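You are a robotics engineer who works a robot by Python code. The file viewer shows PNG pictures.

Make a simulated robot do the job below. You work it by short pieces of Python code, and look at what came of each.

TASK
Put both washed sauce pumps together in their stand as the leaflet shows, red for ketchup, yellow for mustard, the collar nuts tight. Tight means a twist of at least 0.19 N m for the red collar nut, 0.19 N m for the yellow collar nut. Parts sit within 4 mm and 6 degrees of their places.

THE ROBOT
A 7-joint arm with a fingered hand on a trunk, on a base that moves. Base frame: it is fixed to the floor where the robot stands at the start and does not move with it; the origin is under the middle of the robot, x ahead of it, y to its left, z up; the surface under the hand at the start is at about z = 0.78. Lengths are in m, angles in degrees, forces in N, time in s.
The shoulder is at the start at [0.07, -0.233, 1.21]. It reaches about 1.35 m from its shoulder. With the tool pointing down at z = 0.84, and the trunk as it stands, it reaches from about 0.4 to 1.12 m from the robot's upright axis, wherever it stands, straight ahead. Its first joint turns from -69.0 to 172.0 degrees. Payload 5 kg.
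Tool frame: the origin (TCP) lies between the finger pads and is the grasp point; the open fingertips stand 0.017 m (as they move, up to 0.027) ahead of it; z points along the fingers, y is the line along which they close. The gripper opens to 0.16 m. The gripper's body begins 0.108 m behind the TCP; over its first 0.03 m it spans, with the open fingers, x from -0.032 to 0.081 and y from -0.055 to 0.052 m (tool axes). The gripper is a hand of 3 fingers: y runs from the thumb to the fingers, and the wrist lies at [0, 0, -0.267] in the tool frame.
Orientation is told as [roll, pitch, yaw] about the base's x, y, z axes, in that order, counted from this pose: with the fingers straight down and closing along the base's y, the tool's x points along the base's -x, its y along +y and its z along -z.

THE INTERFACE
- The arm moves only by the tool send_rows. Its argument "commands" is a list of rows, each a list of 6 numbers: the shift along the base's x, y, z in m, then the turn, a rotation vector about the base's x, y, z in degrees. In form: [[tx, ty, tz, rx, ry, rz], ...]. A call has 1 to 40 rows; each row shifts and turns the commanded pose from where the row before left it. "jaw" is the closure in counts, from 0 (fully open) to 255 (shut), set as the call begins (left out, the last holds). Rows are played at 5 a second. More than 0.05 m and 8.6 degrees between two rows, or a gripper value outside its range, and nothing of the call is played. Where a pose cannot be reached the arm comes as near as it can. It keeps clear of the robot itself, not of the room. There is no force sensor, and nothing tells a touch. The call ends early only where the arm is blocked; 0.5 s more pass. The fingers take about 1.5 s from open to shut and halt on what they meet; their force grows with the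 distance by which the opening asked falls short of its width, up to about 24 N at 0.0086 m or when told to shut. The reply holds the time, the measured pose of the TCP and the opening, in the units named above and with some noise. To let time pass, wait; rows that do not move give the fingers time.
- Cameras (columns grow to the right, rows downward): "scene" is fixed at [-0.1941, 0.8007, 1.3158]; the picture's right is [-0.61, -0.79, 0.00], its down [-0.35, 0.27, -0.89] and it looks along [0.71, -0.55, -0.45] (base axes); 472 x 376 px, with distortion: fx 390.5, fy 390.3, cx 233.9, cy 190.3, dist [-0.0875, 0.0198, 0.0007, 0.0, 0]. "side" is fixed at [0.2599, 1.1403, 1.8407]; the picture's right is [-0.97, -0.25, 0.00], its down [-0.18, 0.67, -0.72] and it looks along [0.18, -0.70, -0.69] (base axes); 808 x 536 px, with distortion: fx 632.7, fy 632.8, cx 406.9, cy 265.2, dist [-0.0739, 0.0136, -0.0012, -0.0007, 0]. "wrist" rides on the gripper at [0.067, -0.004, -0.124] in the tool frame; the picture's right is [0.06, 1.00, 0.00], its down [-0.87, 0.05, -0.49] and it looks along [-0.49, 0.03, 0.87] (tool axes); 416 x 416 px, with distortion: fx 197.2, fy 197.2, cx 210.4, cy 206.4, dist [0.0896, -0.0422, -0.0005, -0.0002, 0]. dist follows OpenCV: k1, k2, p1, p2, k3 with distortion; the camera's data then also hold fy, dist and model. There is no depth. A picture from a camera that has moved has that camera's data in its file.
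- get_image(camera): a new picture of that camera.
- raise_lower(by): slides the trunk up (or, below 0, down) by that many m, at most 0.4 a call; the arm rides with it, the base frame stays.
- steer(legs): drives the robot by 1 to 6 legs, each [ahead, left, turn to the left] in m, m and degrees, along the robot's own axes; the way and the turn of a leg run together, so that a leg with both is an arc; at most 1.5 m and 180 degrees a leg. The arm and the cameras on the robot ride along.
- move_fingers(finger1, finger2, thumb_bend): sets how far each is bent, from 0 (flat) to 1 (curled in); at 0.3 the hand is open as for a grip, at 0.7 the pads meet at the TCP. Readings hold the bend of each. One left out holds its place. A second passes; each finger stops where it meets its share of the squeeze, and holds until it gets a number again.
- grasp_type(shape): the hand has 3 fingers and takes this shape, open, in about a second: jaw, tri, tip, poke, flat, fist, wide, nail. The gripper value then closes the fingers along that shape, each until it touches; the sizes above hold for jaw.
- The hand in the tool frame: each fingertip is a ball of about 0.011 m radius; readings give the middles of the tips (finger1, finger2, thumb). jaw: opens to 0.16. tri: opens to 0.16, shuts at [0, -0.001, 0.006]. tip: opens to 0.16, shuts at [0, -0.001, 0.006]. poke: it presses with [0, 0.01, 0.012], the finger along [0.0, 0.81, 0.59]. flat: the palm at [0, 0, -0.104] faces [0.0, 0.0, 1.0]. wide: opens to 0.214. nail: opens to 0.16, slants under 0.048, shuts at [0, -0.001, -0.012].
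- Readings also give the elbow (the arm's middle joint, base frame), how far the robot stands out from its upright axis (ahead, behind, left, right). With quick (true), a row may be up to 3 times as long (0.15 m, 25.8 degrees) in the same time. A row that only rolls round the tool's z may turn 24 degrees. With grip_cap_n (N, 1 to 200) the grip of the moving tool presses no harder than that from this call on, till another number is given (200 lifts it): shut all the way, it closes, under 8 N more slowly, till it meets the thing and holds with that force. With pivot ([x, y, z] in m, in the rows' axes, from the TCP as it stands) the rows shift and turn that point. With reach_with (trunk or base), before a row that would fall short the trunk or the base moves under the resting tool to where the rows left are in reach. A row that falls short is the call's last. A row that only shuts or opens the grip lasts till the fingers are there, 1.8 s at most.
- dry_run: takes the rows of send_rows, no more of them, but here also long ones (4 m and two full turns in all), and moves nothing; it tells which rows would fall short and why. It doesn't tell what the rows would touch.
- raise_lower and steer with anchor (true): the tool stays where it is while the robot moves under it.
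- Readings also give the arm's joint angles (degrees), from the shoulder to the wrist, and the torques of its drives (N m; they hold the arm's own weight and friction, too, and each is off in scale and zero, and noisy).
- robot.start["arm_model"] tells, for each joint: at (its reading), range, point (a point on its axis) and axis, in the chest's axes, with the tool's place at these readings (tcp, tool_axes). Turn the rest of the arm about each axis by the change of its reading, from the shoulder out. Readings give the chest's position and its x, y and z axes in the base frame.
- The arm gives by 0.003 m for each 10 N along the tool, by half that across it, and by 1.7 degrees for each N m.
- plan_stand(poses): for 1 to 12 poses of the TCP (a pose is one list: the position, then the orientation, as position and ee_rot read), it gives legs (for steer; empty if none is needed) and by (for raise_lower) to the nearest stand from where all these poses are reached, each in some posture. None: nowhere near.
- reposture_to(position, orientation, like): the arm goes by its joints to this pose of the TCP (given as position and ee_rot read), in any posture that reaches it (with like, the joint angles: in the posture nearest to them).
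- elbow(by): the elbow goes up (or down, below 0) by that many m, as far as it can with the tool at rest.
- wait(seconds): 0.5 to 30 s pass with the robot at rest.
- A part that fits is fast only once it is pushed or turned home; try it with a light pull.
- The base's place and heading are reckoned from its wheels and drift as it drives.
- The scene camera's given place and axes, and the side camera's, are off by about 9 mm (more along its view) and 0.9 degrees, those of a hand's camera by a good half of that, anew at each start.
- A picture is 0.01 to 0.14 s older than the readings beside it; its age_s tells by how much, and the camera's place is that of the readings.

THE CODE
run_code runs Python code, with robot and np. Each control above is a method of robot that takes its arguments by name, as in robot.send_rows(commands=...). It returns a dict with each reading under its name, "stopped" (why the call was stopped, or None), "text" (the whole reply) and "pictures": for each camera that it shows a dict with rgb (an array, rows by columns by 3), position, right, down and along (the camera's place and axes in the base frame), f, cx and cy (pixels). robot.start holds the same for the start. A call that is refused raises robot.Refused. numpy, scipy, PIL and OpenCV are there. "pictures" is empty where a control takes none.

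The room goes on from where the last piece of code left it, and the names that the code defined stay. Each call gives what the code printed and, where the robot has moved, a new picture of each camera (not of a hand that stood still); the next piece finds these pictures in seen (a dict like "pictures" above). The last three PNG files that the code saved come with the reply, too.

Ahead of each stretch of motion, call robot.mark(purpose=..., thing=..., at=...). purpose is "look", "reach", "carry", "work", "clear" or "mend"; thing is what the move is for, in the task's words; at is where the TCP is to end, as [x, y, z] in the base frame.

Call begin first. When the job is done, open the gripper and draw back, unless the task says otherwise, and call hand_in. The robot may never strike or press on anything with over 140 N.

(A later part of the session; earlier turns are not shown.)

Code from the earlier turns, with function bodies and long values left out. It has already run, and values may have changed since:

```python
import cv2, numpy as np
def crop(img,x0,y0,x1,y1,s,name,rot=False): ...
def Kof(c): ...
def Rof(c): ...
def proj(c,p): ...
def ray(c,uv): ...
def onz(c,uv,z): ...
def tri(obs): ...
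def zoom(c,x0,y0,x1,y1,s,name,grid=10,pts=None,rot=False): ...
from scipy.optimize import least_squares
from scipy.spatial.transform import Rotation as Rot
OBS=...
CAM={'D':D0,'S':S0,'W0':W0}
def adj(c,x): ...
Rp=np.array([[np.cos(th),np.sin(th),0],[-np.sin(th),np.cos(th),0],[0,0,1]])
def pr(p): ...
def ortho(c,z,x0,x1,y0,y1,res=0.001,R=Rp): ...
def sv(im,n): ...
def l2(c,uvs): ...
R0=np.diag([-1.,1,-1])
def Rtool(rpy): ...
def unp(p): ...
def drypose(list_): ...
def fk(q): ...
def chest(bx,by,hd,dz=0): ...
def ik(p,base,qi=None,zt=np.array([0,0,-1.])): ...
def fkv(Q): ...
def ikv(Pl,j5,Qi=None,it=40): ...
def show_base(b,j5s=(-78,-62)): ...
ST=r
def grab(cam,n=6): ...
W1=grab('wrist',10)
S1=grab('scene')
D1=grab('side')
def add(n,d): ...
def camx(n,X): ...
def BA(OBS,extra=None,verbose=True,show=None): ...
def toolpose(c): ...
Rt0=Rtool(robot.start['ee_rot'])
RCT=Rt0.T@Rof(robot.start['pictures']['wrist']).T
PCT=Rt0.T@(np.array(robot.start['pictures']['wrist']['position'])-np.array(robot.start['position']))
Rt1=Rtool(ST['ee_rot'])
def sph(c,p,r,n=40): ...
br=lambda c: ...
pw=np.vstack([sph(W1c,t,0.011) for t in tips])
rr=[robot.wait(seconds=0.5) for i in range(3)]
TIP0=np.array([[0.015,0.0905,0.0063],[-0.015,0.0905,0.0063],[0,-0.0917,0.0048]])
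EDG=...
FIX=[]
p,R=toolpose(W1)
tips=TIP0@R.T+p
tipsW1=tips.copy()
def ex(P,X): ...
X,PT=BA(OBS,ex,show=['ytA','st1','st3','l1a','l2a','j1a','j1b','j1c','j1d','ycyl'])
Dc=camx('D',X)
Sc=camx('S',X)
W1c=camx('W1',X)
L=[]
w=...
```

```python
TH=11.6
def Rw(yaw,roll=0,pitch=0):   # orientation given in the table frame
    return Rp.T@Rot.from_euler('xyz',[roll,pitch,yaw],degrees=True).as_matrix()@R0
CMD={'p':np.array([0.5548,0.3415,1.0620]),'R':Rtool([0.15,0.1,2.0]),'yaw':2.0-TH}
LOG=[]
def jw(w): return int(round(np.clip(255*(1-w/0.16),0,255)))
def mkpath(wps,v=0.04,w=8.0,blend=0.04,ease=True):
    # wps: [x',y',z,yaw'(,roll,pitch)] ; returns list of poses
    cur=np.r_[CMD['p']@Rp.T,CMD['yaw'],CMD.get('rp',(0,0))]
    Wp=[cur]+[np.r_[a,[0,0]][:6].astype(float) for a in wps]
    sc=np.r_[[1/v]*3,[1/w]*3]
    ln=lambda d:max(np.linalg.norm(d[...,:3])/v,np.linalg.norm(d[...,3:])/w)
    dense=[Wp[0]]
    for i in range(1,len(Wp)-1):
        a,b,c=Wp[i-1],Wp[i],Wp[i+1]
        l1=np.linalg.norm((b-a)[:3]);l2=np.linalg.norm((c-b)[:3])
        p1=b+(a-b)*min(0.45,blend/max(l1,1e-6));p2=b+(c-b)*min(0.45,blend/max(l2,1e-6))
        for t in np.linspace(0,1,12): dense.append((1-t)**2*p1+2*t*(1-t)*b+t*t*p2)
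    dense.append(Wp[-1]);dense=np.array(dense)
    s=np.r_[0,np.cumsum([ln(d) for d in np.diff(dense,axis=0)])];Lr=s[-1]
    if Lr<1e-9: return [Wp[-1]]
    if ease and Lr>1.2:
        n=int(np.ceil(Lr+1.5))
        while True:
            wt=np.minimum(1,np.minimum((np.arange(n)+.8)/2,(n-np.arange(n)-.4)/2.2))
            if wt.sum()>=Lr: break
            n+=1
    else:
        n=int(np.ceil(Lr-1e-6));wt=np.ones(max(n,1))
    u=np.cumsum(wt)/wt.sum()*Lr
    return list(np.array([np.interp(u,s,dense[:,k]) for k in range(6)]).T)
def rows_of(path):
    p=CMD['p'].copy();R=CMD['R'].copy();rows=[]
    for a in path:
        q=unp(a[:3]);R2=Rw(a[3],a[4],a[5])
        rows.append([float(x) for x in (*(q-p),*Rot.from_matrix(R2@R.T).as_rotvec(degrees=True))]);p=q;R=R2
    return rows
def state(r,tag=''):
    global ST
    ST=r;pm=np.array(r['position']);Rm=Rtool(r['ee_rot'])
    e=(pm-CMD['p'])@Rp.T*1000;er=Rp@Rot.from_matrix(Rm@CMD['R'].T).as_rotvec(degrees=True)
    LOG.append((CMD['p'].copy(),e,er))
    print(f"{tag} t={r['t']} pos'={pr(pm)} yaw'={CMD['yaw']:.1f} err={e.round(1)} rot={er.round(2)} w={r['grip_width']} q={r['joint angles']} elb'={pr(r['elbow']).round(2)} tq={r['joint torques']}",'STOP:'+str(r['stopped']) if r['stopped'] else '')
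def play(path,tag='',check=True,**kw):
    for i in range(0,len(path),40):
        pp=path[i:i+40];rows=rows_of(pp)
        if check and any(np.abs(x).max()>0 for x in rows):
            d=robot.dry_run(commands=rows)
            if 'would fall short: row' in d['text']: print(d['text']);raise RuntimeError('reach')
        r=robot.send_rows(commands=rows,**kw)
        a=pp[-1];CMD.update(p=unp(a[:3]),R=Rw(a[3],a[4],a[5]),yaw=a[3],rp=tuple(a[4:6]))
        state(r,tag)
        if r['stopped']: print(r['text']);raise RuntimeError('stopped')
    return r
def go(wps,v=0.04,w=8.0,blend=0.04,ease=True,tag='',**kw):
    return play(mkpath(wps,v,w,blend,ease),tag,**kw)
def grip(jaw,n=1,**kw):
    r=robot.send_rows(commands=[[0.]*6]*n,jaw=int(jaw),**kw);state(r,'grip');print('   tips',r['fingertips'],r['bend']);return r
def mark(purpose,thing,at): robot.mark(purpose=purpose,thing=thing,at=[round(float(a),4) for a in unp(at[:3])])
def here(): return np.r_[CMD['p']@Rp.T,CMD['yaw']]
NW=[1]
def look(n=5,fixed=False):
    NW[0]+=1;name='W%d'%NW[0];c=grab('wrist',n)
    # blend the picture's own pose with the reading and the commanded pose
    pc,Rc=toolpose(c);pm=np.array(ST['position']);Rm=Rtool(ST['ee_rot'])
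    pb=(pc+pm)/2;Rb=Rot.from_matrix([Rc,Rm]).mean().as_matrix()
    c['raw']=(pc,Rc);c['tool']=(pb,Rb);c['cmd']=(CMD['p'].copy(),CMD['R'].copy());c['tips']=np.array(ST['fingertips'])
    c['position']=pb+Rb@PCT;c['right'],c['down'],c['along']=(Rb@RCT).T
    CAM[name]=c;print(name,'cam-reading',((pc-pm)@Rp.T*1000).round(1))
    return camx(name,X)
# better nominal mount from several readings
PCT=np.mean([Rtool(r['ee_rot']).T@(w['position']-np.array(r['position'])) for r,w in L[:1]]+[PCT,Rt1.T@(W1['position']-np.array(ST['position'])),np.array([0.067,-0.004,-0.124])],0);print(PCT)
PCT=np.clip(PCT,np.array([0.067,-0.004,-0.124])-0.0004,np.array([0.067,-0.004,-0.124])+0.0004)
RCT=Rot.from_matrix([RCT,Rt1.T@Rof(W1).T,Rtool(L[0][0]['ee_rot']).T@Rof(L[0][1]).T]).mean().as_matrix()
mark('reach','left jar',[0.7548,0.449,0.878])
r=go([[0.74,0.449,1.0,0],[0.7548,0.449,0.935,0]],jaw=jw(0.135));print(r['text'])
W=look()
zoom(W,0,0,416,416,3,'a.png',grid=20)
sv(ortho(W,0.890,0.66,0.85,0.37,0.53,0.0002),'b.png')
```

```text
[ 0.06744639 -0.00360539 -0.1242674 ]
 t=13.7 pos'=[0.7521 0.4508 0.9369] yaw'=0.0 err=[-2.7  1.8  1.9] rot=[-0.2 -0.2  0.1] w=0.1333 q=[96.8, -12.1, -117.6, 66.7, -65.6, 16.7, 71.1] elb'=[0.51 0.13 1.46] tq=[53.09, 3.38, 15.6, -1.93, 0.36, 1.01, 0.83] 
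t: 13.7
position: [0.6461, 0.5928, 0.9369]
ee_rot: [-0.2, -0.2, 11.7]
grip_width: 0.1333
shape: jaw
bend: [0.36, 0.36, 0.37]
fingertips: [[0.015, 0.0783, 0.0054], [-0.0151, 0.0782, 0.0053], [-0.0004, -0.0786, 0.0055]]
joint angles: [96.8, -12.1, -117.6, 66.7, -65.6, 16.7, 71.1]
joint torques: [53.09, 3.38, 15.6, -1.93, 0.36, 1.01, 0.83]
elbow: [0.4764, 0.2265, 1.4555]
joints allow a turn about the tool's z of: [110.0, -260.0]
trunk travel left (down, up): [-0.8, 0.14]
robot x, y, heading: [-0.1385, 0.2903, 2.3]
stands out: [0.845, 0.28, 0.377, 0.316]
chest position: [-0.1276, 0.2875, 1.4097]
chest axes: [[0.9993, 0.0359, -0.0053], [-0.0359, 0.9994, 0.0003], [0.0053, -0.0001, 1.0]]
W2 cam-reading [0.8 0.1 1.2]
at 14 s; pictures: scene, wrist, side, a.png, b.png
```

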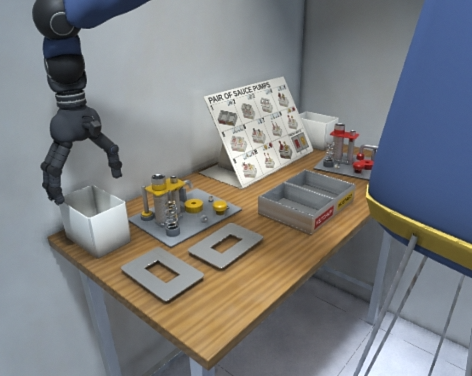

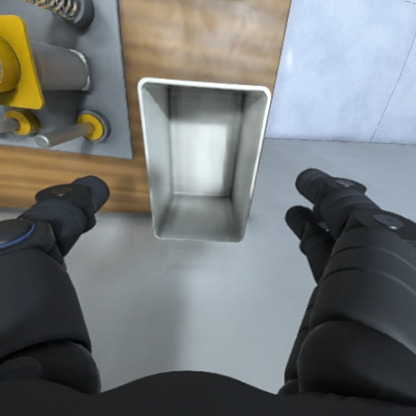

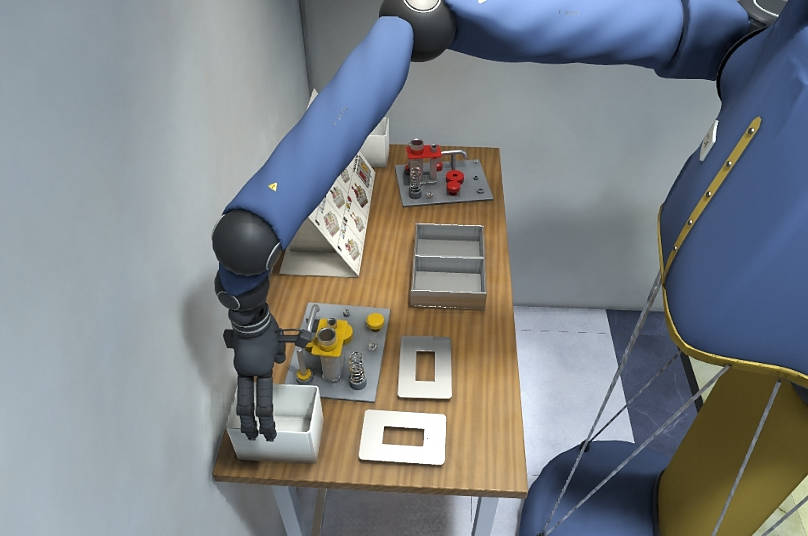

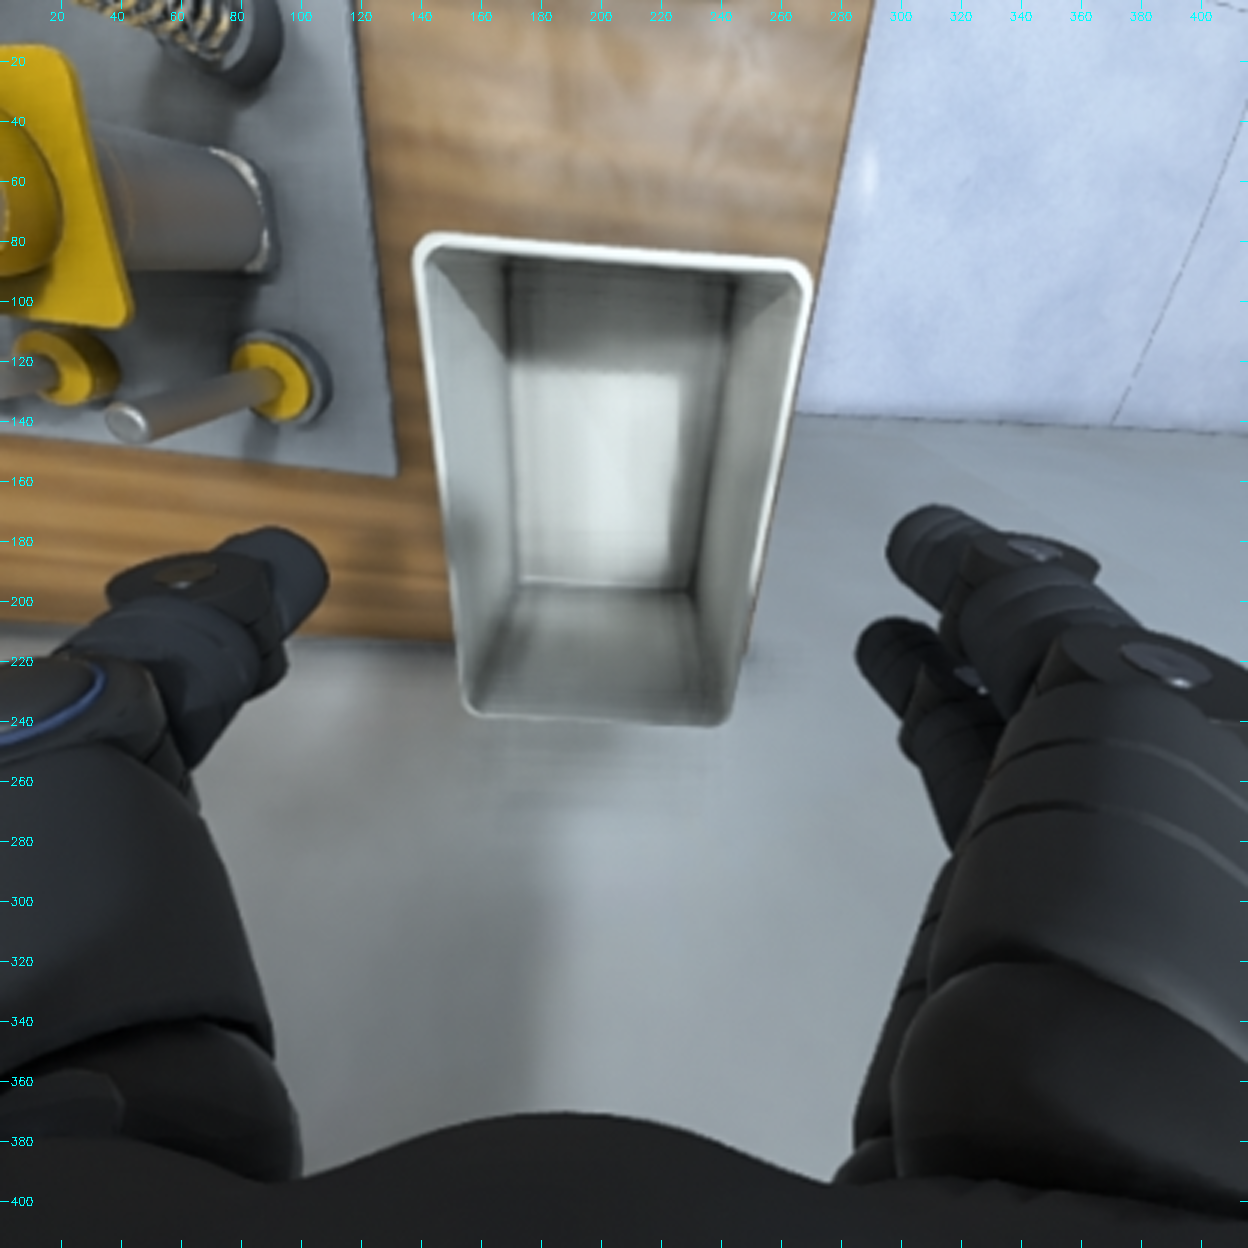

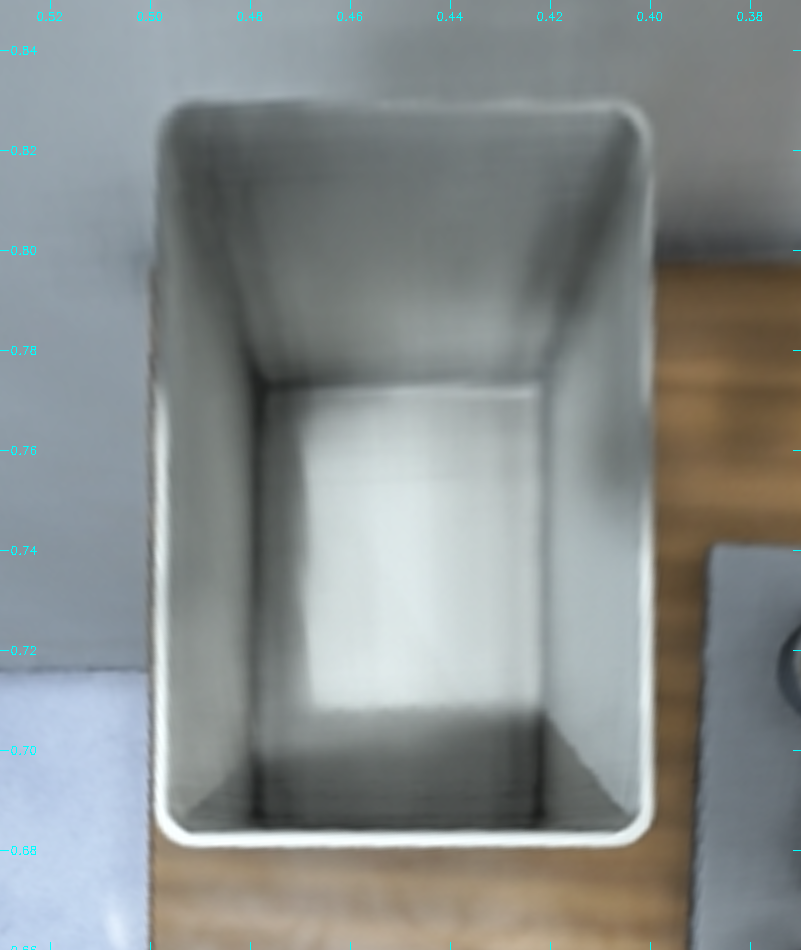

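```python
def sync(c,rot=True):
    CMD['p']=c['tool'][0].copy()
    if rot:
        CMD['R']=Rot.from_matrix([CMD['R'],c['tool'][1]]).mean().as_matrix()
sync(W)
go([[0.7553,0.449,0.877,0]],v=0.025)
grip(255,grip_cap_n=20)
mark('carry','left jar',[0.4445,0.039,0.885])
go([[0.752,0.449,0.91,0]],v=0.02)
W=look()
zoom(W,0,0,416,416,2,'a.png',grid=20)
```

```text
t=15.1 pos'=[0.756  0.4488 0.8758] yaw'=0.0 err=[ 0.7 -0.2 -1.2] rot=[-0.3 -0.1  0.1] w=0.1333 q=[92.4, -13.2, -120.1, 63.0, -63.3, 15.0, 69.5] elb'=[0.51 0.14 1.41] tq=[54.25, 2.06, 15.25, -1.42, 0.55, 0.85, 0.85] 
grip t=17.4 pos'=[0.756  0.4488 0.8759] yaw'=0.0 err=[ 0.7 -0.2 -1.1] rot=[-0.3 -0.1  0.1] w=0.0923 q=[92.4, -13.2, -120.1, 63.0, -63.3, 15.0, 69.5] elb'=[0.51 0.14 1.41] tq=[53.8, 1.89, 15.27, -1.01, 0.59, 0.94, 0.8] 
   tips [[0.0154, 0.0559, 0.0059], [-0.0157, 0.0551, 0.0055], [0.0005, -0.0617, 0.0053]] [0.48, 0.48, 0.46]
 t=18.5 pos'=[0.7536 0.4489 0.9104] yaw'=0.0 err=[ 1.6 -0.1  0.4] rot=[-0.2 -0.2  0.1] w=0.0923 q=[94.8, -12.4, -118.8, 65.4, -64.4, 15.7, 70.6] elb'=[0.51 0.13 1.44] tq=[53.52, 2.07, 15.77, -1.93, 0.39, 1.05, 0.79] 
W3 cam-reading [ 0.1 -0.3 -1.9]
at 19 s; pictures: scene, wrist, side, a.png
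```

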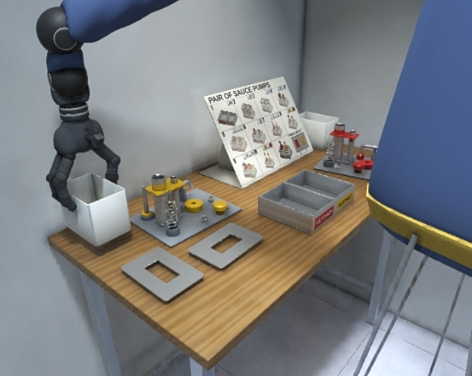

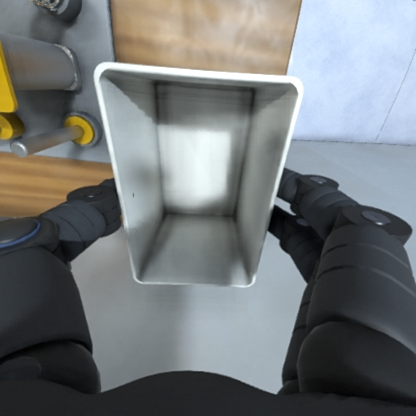

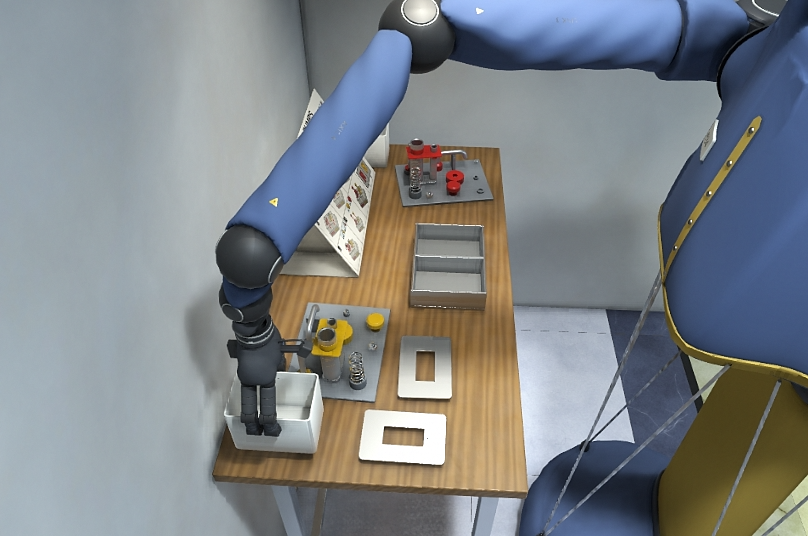

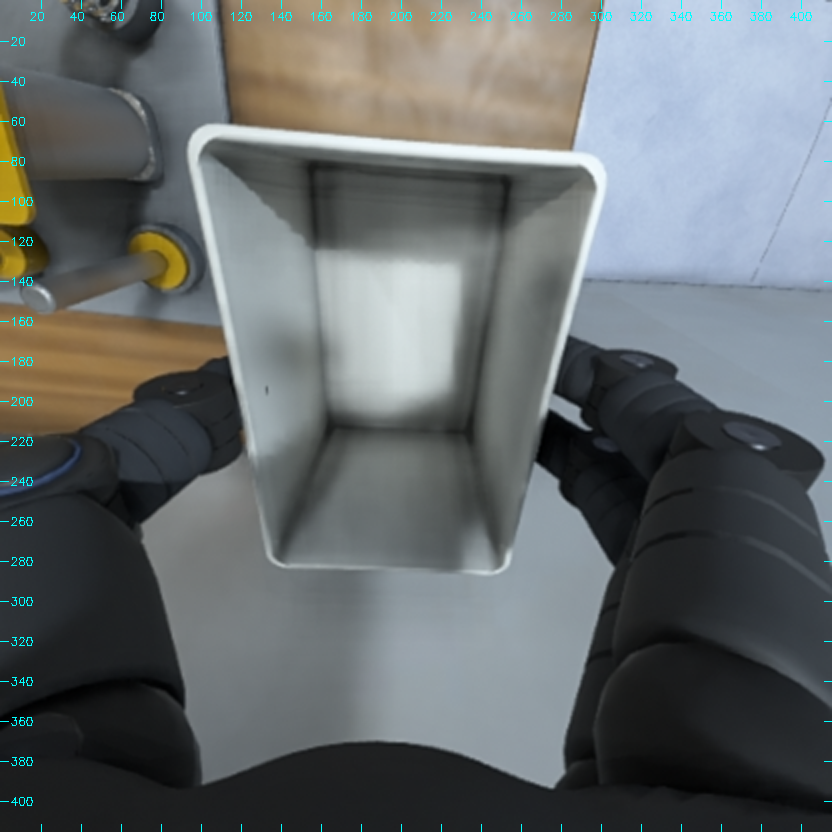

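```python
go([[0.70,0.449,0.945,0],[0.48,0.43,0.965,0],[0.4445,0.039,0.965,0],[0.4445,0.039,0.95,0]],blend=0.09)
W=look();WJ=W
zoom(W,0,0,416,416,3,'a.png',grid=20)
sv(ortho(W,0.8356,0.34,0.55,-0.16,0.12,0.00025),'b.png')
```

```text
t=23.5 pos'=[0.4451 0.0398 0.949 ] yaw'=0.0 err=[ 0.6  0.8 -1. ] rot=[0.1 0.1 0.2] w=0.0923 q=[103.6, 38.3, -122.3, 129.1, -65.0, -6.3, 76.7] elb'=[ 0.35 -0.33  1.49] tq=[41.58, -2.82, 16.68, 4.4, 0.32, 1.03, 0.82] 
W4 cam-reading [ 2.  -0.5 -0.1]
at 23 s; pictures: scene, wrist, side, a.png, b.png
```

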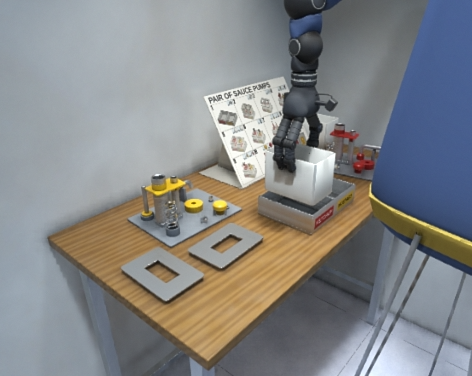

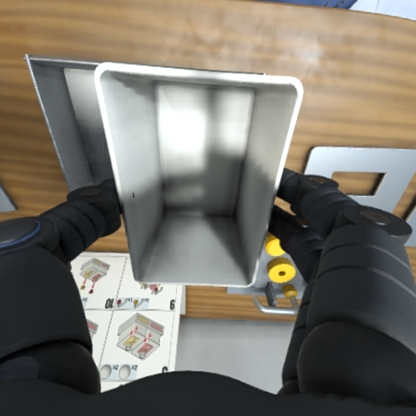

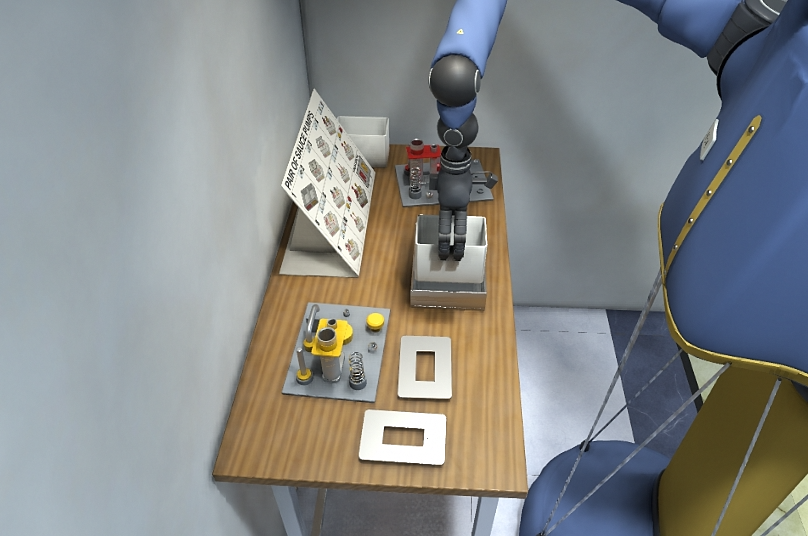

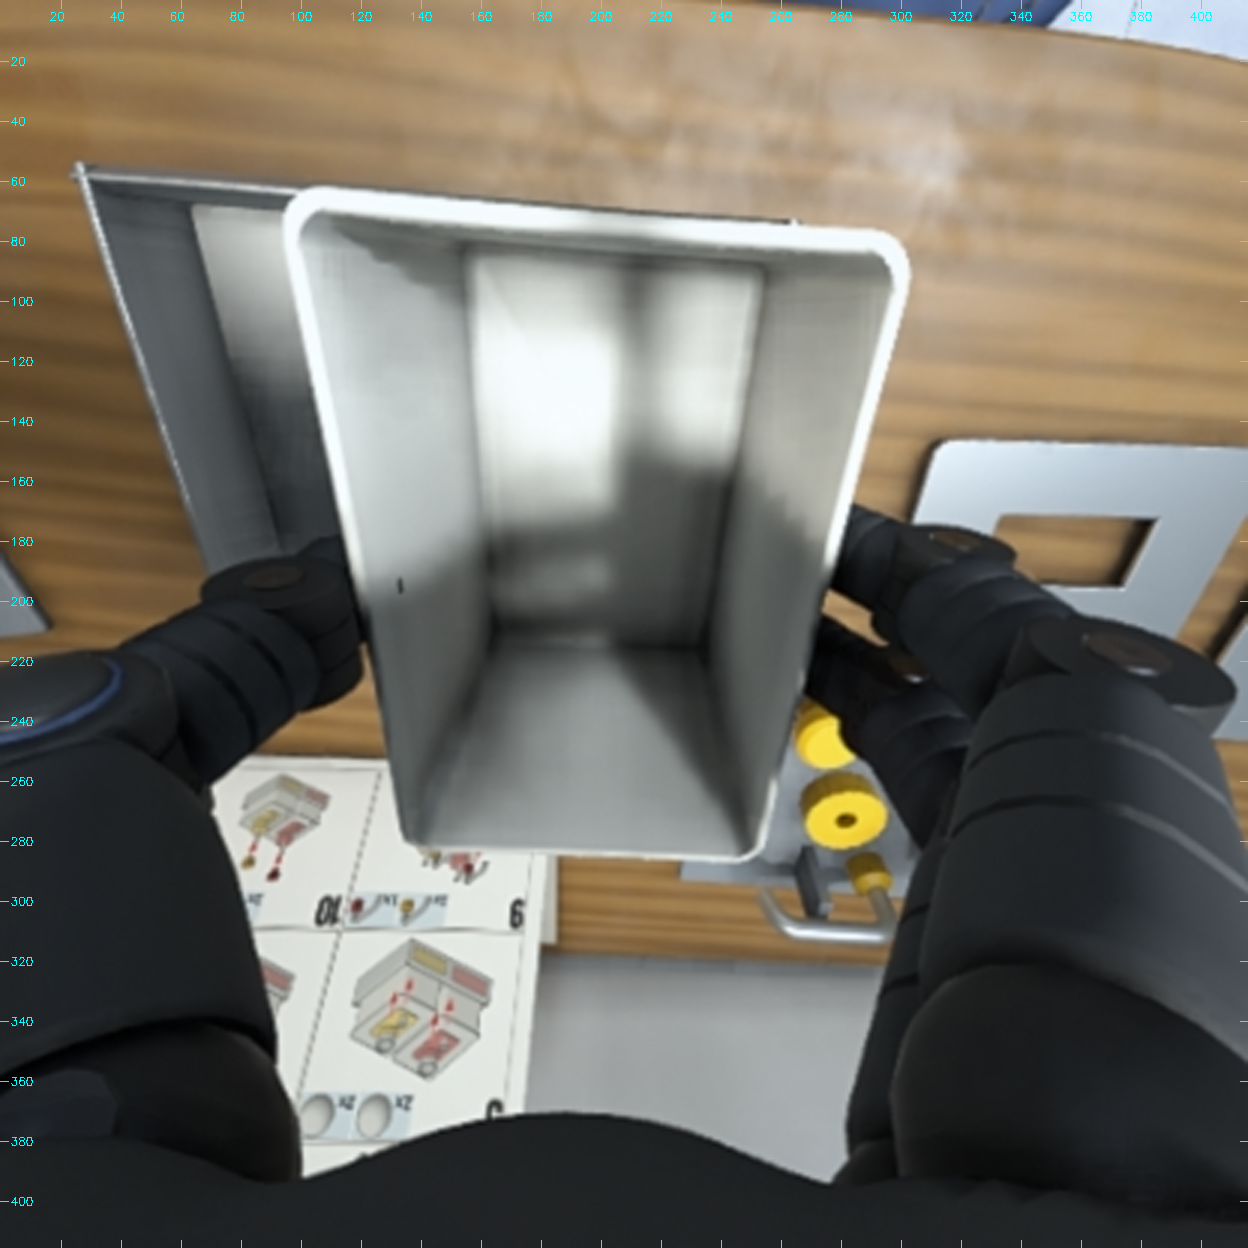

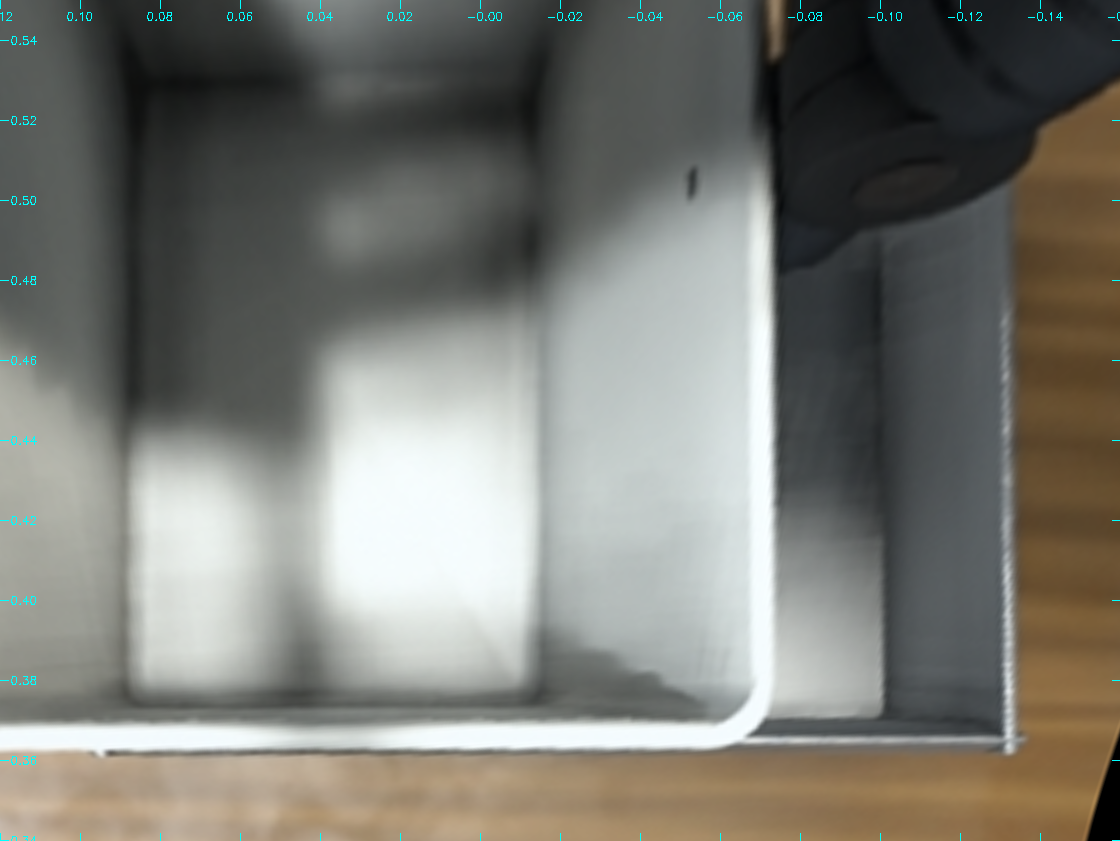

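```python
from scipy.ndimage import map_coordinates,gaussian_filter
def rrect(a,b,z=0,n=14,rc=0.008,sides='0123'):
    P=[];N=[]
    for s,(ax,sg) in zip('0123',((0,1),(0,-1),(1,1),(1,-1))):
        if s not in sides: continue
        h=(a,b)[ax]/2;o=(b,a)[ax]/2-rc
        for t in np.linspace(-o,o,n):
            p=[0,0,z];p[ax]=sg*h;p[1-ax]=t;nn=[0,0,0];nn[ax]=sg;P.append(p);N.append(nn)
    return np.array(P,float),np.array(N,float)
def circ(r,z=0,n=36,a0=0,a1=360):
    t=np.radians(np.linspace(a0,a1,n,endpoint=(a1-a0<360)));N=np.c_[np.cos(t),np.sin(t),0*t]
    return N*r+[0,0,z],N
def chan(c,mode):
    im=c['rgb'].astype(np.float32)
    if mode=='g': return im.mean(2,keepdims=True)
    if mode=='y': return ((im[...,0]+im[...,1])/2-im[...,2])[...,None]
    if mode=='r': return (im[...,0]-(im[...,1]+im[...,2])/2)[...,None]
    return im
def edges(c,P,N,rng=3,mode='c',pol=0,thr=3):
    # P,N world points and outward normals (horizontal edges)
    T=np.cross([0,0,1.],N);u=proj(c,P);t=proj(c,P+T*1e-4)-u;t/=np.linalg.norm(t,axis=1,keepdims=True)+1e-12
    n=np.c_[t[:,1],-t[:,0]];n*=np.sign(((proj(c,P+N*1e-4)-u)*n).sum(1))[:,None]
    return edges2(c,u,n,rng,mode,pol,thr)
def edges2(c,u,n,rng=3,mode='c',pol=0,thr=3):
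    im=chan(c,mode);s=np.arange(-rng-.5,rng+.51,0.125);t=np.c_[-n[:,1],n[:,0]]
    pr_=0
    for o in(-.7,0,.7):
        q=u[:,None]+o*t[:,None]+s[None,:,None]*n[:,None]
        pr_=pr_+np.stack([map_coordinates(im[...,k],[q[...,1],q[...,0]],order=3,mode='nearest') for k in range(im.shape[2])],-1)/3
    g=pr_[:,8:]-pr_[:,:-8];sm=s[4:-4]
    g=np.linalg.norm(g,axis=2)/np.sqrt(g.shape[2]) if pol==0 else pol*g.mean(2)
    i=g.argmax(1);ok=(g.max(1)>thr)&(i>0)&(i<len(sm)-1)&(u>2).all(1)&(u[:,0]<im.shape[1]-3)&(u[:,1]<im.shape[0]-3)
    return u+sm[i][:,None]*n,n,ok
def place(x,P):  # x: x',y',z,yaw',roll,pitch (table frame) -> world
    R=Rp.T@Rot.from_euler('xyz',[x[4],x[5],x[3]],degrees=True).as_matrix()
    return P@R.T+unp(x[:3]),R
def fit(cams,model,x0,free,rngs=(4,2,1.5),pts=(),vb=True,prior=None):
    # model(x)-> list of (P,N,mode,pol) in the part's frame; x[:6] pose, rest free shape numbers
    x=np.array(x0,float);free=list(free)
    for rng in rngs:
        E=[]
        for c in cams:
            for j,(P,N,mode,pol) in enumerate(model(x)):
                Pw,R=place(x,P);e,n,ok=edges(c,Pw,N@R.T,rng,mode,pol)
                if c.get('mask') is not None:
                    ee=np.clip(e.round().astype(int),0,[c['mask'].shape[1]-1,c['mask'].shape[0]-1]);ok&=c['mask'][ee[:,1],ee[:,0]]
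                E.append((c,j,e,n,ok))
        def res(y):
            z=x.copy();z[free]=y;m=model(z)
            r=[(((proj(c,place(z,m[j][0])[0])-e)*n).sum(1))[ok] for c,j,e,n,ok in E]
            for c,pf,uv in pts: r.append(2*(proj(c,place(z,np.array(pf(z) if callable(pf) else pf,float))[0])-uv).ravel())
            if prior: r.append(np.array(prior(z)))
            return np.concatenate(r)
        s=least_squares(res,x[free],loss='cauchy',f_scale=0.5,x_scale='jac');x[free]=s.x
    if vb: print('fit',np.round(x,4),'med',np.round(np.median(np.abs(s.fun)),2),'n',len(s.fun),'in',(np.abs(s.fun)<0.7).sum())
    fit.E=E
    return x
def mpts(c,model,x): return np.vstack([proj(c,place(x,m[0])[0]) for m in model(x)])
jar=lambda x:[(*rrect(0.15,0.1),'c',0)]
bot=lambda z:np.array([[-1,-1],[-1,1],[1,1],[1,-1]])@np.array([[z[6]/2,0,0],[0,z[7]/2,0]])+[0,0,-0.102]
x=fit([W],jar,[0.4455,0.037,0.9625,0,0,0,0.14,0.09],[0,1,2,3,4,5,6,7],pts=[(W,bot,np.array([(155.5,81.5),(254.5,88),(235,216),(163,213)]))])
print('tool',pr(W['tool'][0]),'bottom',pr(place(x,np.array([0,0,-0.105]))[0]))
x2=fit([W],jar,x,[0,1,2,3,4,5])
zoom(W,80,40,320,300,4,'a.png',pts=np.vstack([mpts(W,jar,x),proj(W,place(x,bot(x))[0])]))
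add('W4',{'st3':(25.5,54.5),'st2':(265.5,73.3),'ynut':(281.6,272.8),'ytC':(226.5,292),'l1b':(333,171),'l1c':(386,172.3),'l1d':(373.5,195.3),'rtA':(16.5,208.5)})
add('W2',{'yrod':(41.8,140.6),'ytD':(131.8,158.2)});add('W3',{'yrod':(17.8,148)})
X,PT=BA(OBS,ex,show=['ytA','st1','st2','st3','st4','l1b','l2a','yrod','ynut','ytC','rtA','ycyl'])
Dc=camx('D',X);Sc=camx('S',X)
sv(ortho(Dc,PT['st1'][2],0.34,0.55,-0.16,0.12,0.00025),'b.png')
```

```text
fit [ 0.4464  0.0374  0.962   0.0836 -0.2752  0.4095  0.1397  0.0925] med 0.18 n 49 in 43
tool [0.4461 0.0396 0.949 ] bottom [0.4456 0.0369 0.857 ]
fit [0.4469 0.0373 0.9619 0.146  0.1786 0.4644 0.1397 0.0925] med 0.13 n 53 in 52
cost 30.181242992614433
[[ 1.54 -6.26 -2.75  0.1   0.12  0.17]
 [-2.08  4.44 -4.26  0.07  0.6  -0.53]
 [ 5.73  1.27 -1.79  0.6  -0.13 -0.32]] [-0.0014  0.0034 -0.0034]
sd HE [0.83 0.68 0.82 0.16 0.17 0.12]
ytA [0.5757 0.1105 0.7863] D(-0.2, 0.2) S(0.1, -0.5) W0(-0.1, -0.4) W1(0.1, 0.3)
ytC [0.7625 0.1017 0.7866] D(0.1, 0.2) S(-0.0, 0.0) W0(-0.3, 0.4) W1(0.7, -1.0) W4(-0.4, 0.1)
rtA [ 0.5689 -0.2608  0.7863] D(0.0, 0.2) S(-0.3, -0.3) W0(0.0, -0.3) W4(-0.2, 0.4)
st1 [0.5285 0.0973 0.836 ] D(-0.1, 0.1) S(0.1, -0.1)
st2 [0.3623 0.0959 0.836 ] D(0.2, 0.6) S(-0.1, -0.4) W4(-0.1, -0.0)
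st3 [ 0.3628 -0.1323  0.8359] D(-0.2, -0.5) S(-0.0, -0.0) W4(0.1, -0.1)
st4 [ 0.5279 -0.1325  0.836 ] D(0.5, -0.1) S(-0.1, -0.0) W0(0.1, 0.1)
l1b [0.4714 0.2298 0.7918] D(-0.5, 0.1) S(0.6, 0.1) W1(-0.0, 0.1) W4(0.1, -0.1)
l2a [0.5626 0.4156 0.7916] D(0.1, -0.3) S(-0.1, -0.1) W1(0.2, 0.0)
ycyl [0.6779 0.3035 0.9224] D(0.3, 0.2) S(0.1, -0.2) W1(0.0, 0.3)
yrod [0.7337 0.3119 0.8824] D(-0.1, -0.2) S(0.0, -0.3) W1(-0.1, -0.2) W2(0.1, 0.0) W3(-0.0, -0.1)
ynut [0.6735 0.1978 0.8061] S(0.1, 0.2) W0(0.2, 0.0) W1(0.1, -0.1) W4(-0.3, 0.1)
at 23 s; pictures: a.png, b.png
```

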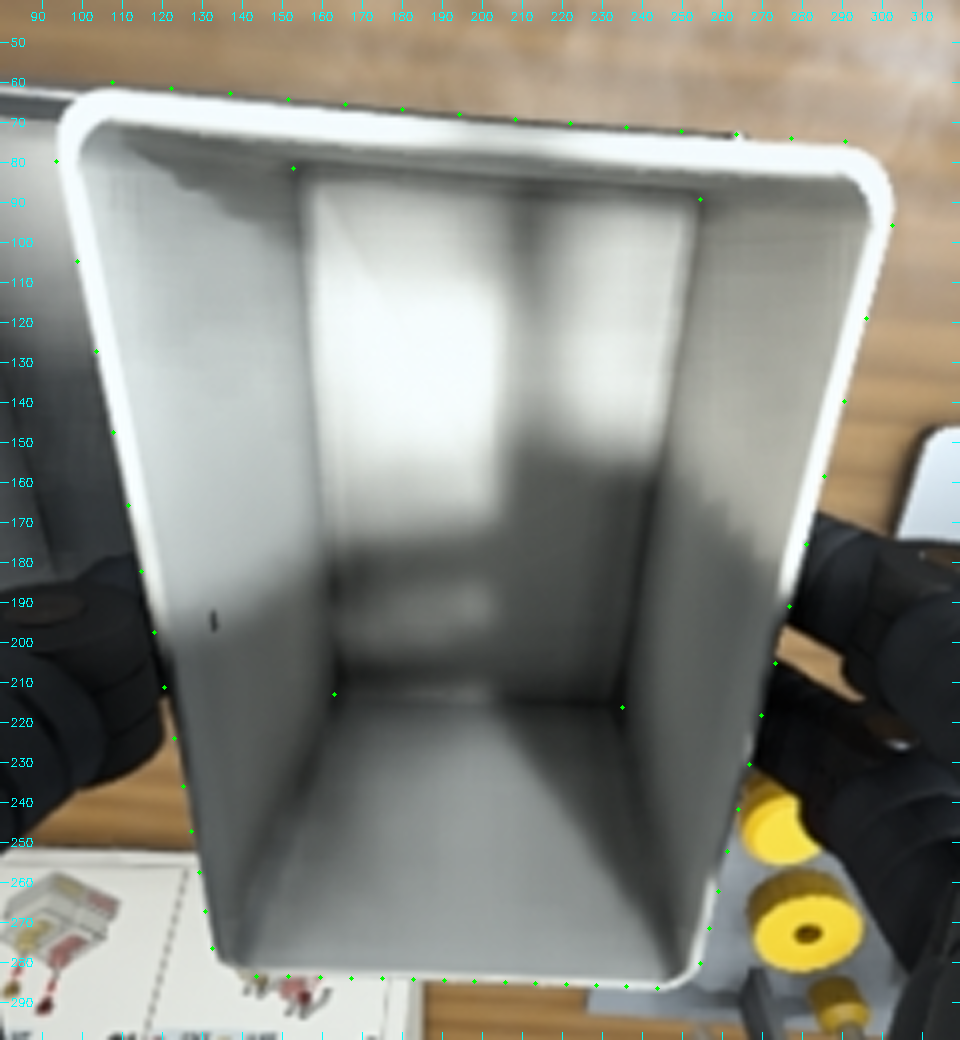

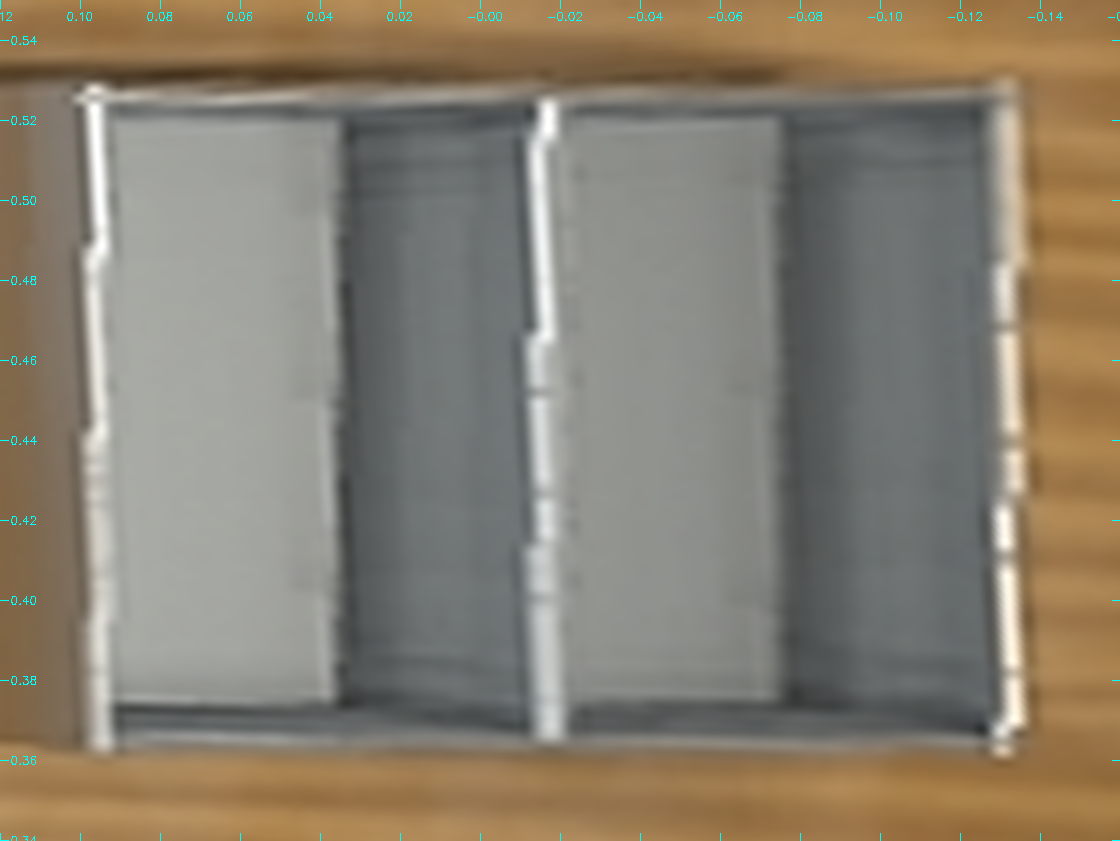

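```python
W=camx('W4',X)
x=fit([W],jar,[0.447,0.0372,0.961,0,0,0,0.14,0.09],[0,1,2,3,4,5],rngs=(2,1.5,1.5))
sync(W);h=here();BAYL=np.array([0.4453,0.0392]);BAYR=np.array([0.4453,-0.0745])
t=h[:2]+BAYL-x[:2];print(t)
go([[*t,0.935,0.1],[*t,0.885,0.1]],v=0.015,blend=0.01)
go([[*t,0.8785,0.1]],v=0.004)
W=look()
x=fit([W],jar,[*BAYL,0.892,0,0,0,0.14,0.09],[0,1,2,3,4,5],rngs=(3,1.5,1.5))
zoom(W,0,0,416,416,2,'a.png',grid=20,pts=mpts(W,jar,x))
```

```text
fit [0.4465 0.0371 0.9621 0.0829 0.2244 0.0206 0.14   0.09  ] med 0.13 n 53 in 52
[0.44491802 0.04162963]
 t=24.9 pos'=[0.4442 0.0425 0.8868] yaw'=0.1 err=[-0.7  0.9  1.8] rot=[0.1 0.1 0.1] w=0.0923 q=[98.1, 36.9, -124.5, 125.9, -62.0, -11.6, 74.5] elb'=[ 0.36 -0.32  1.45] tq=[43.37, -0.57, 15.86, 6.37, 0.53, 0.87, 0.75] 
 t=25.8 pos'=[0.4439 0.0416 0.8829] yaw'=0.1 err=[-1.  -0.   4.4] rot=[-0.2 -0.   0.1] w=0.0923 q=[97.7, 36.8, -124.6, 125.7, -62.0, -11.9, 74.3] elb'=[ 0.36 -0.32  1.45] tq=[37.75, -2.37, 13.37, 5.41, 0.76, 0.76, 0.75] 
W5 cam-reading [ 0.2 -1.2  0.6]
fit [ 0.4445  0.0399  0.8941 -0.1678 -0.5366 -0.6956  0.14    0.09  ] med 0.18 n 36 in 32
at 26 s; pictures: scene, wrist, side, a.png
```

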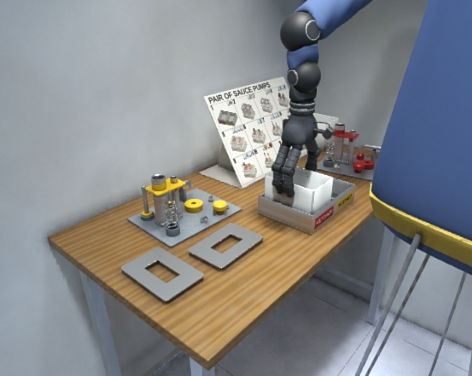

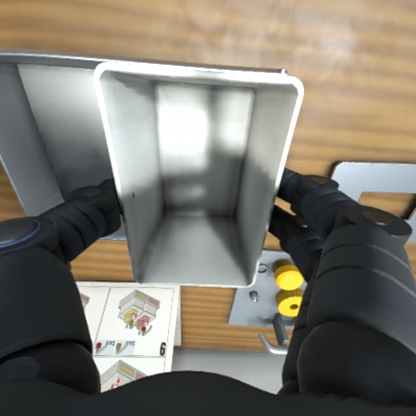

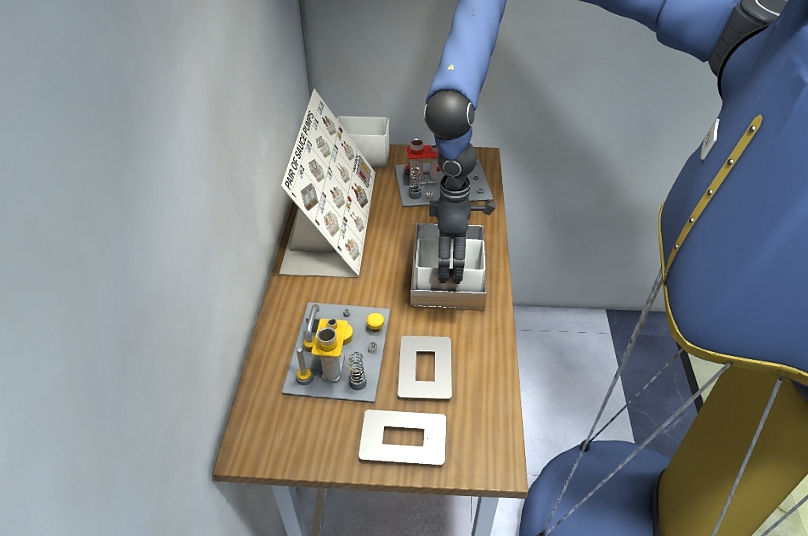

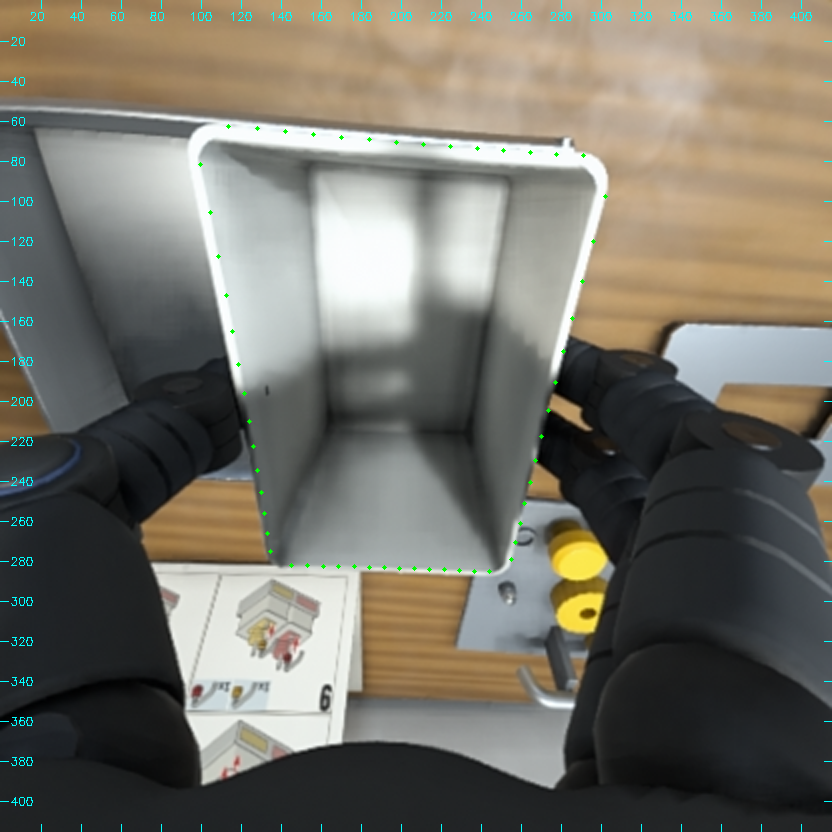

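```python
h=here()
mark('clear','left jar',[h[0],h[1],0.95])
go([[h[0],h[1],0.8805,0.1]],jaw=jw(0.125));grip(jw(0.125),2)
mark('reach','right jar',[0.70,-0.488,0.878])
go([[h[0],h[1],0.96,0],[0.55,-0.12,0.99,0],[0.675,-0.30,0.985,0]],blend=0.04)
W=look(12);WL=W
zoom(W,70,110,330,380,5,'a.png',grid=0,rot=True)
```

```text
t=26.5 pos'=[0.4449 0.0409 0.8829] yaw'=0.1 err=[-0.  -0.8  2.4] rot=[-0.1  0.1  0.1] w=0.0964 q=[97.7, 36.9, -124.6, 125.6, -61.9, -11.9, 74.2] elb'=[ 0.36 -0.32  1.45] tq=[41.62, -0.81, 15.11, 6.04, 0.48, 0.88, 0.75] 
grip t=27.2 pos'=[0.4447 0.0408 0.8827] yaw'=0.1 err=[-0.2 -0.8  2.2] rot=[-0.   0.2  0.1] w=0.1242 q=[97.6, 36.9, -124.6, 125.6, -61.9, -11.9, 74.2] elb'=[ 0.36 -0.32  1.45] tq=[41.77, -1.14, 15.2, 5.95, 0.49, 0.96, 0.79] 
   tips [[0.015, 0.0733, 0.0079], [-0.0152, 0.0713, 0.0066], [-0.0001, -0.0739, 0.0055]] [0.39, 0.39, 0.39]
 t=30.5 pos'=[ 0.6729 -0.298   0.9844] yaw'=0.0 err=[-2.1  2.  -0.6] rot=[ 0.   0.1 -0.2] w=0.1245 q=[105.8, 47.3, -125.2, 84.3, -67.7, 12.5, 26.8] elb'=[ 0.28 -0.38  1.5 ] tq=[47.35, -7.58, 17.77, -0.87, 0.48, 0.99, 0.79] 
W6 cam-reading [ 3.1 -0.9  1.1]
at 30 s; pictures: scene, wrist, side, a.png
```

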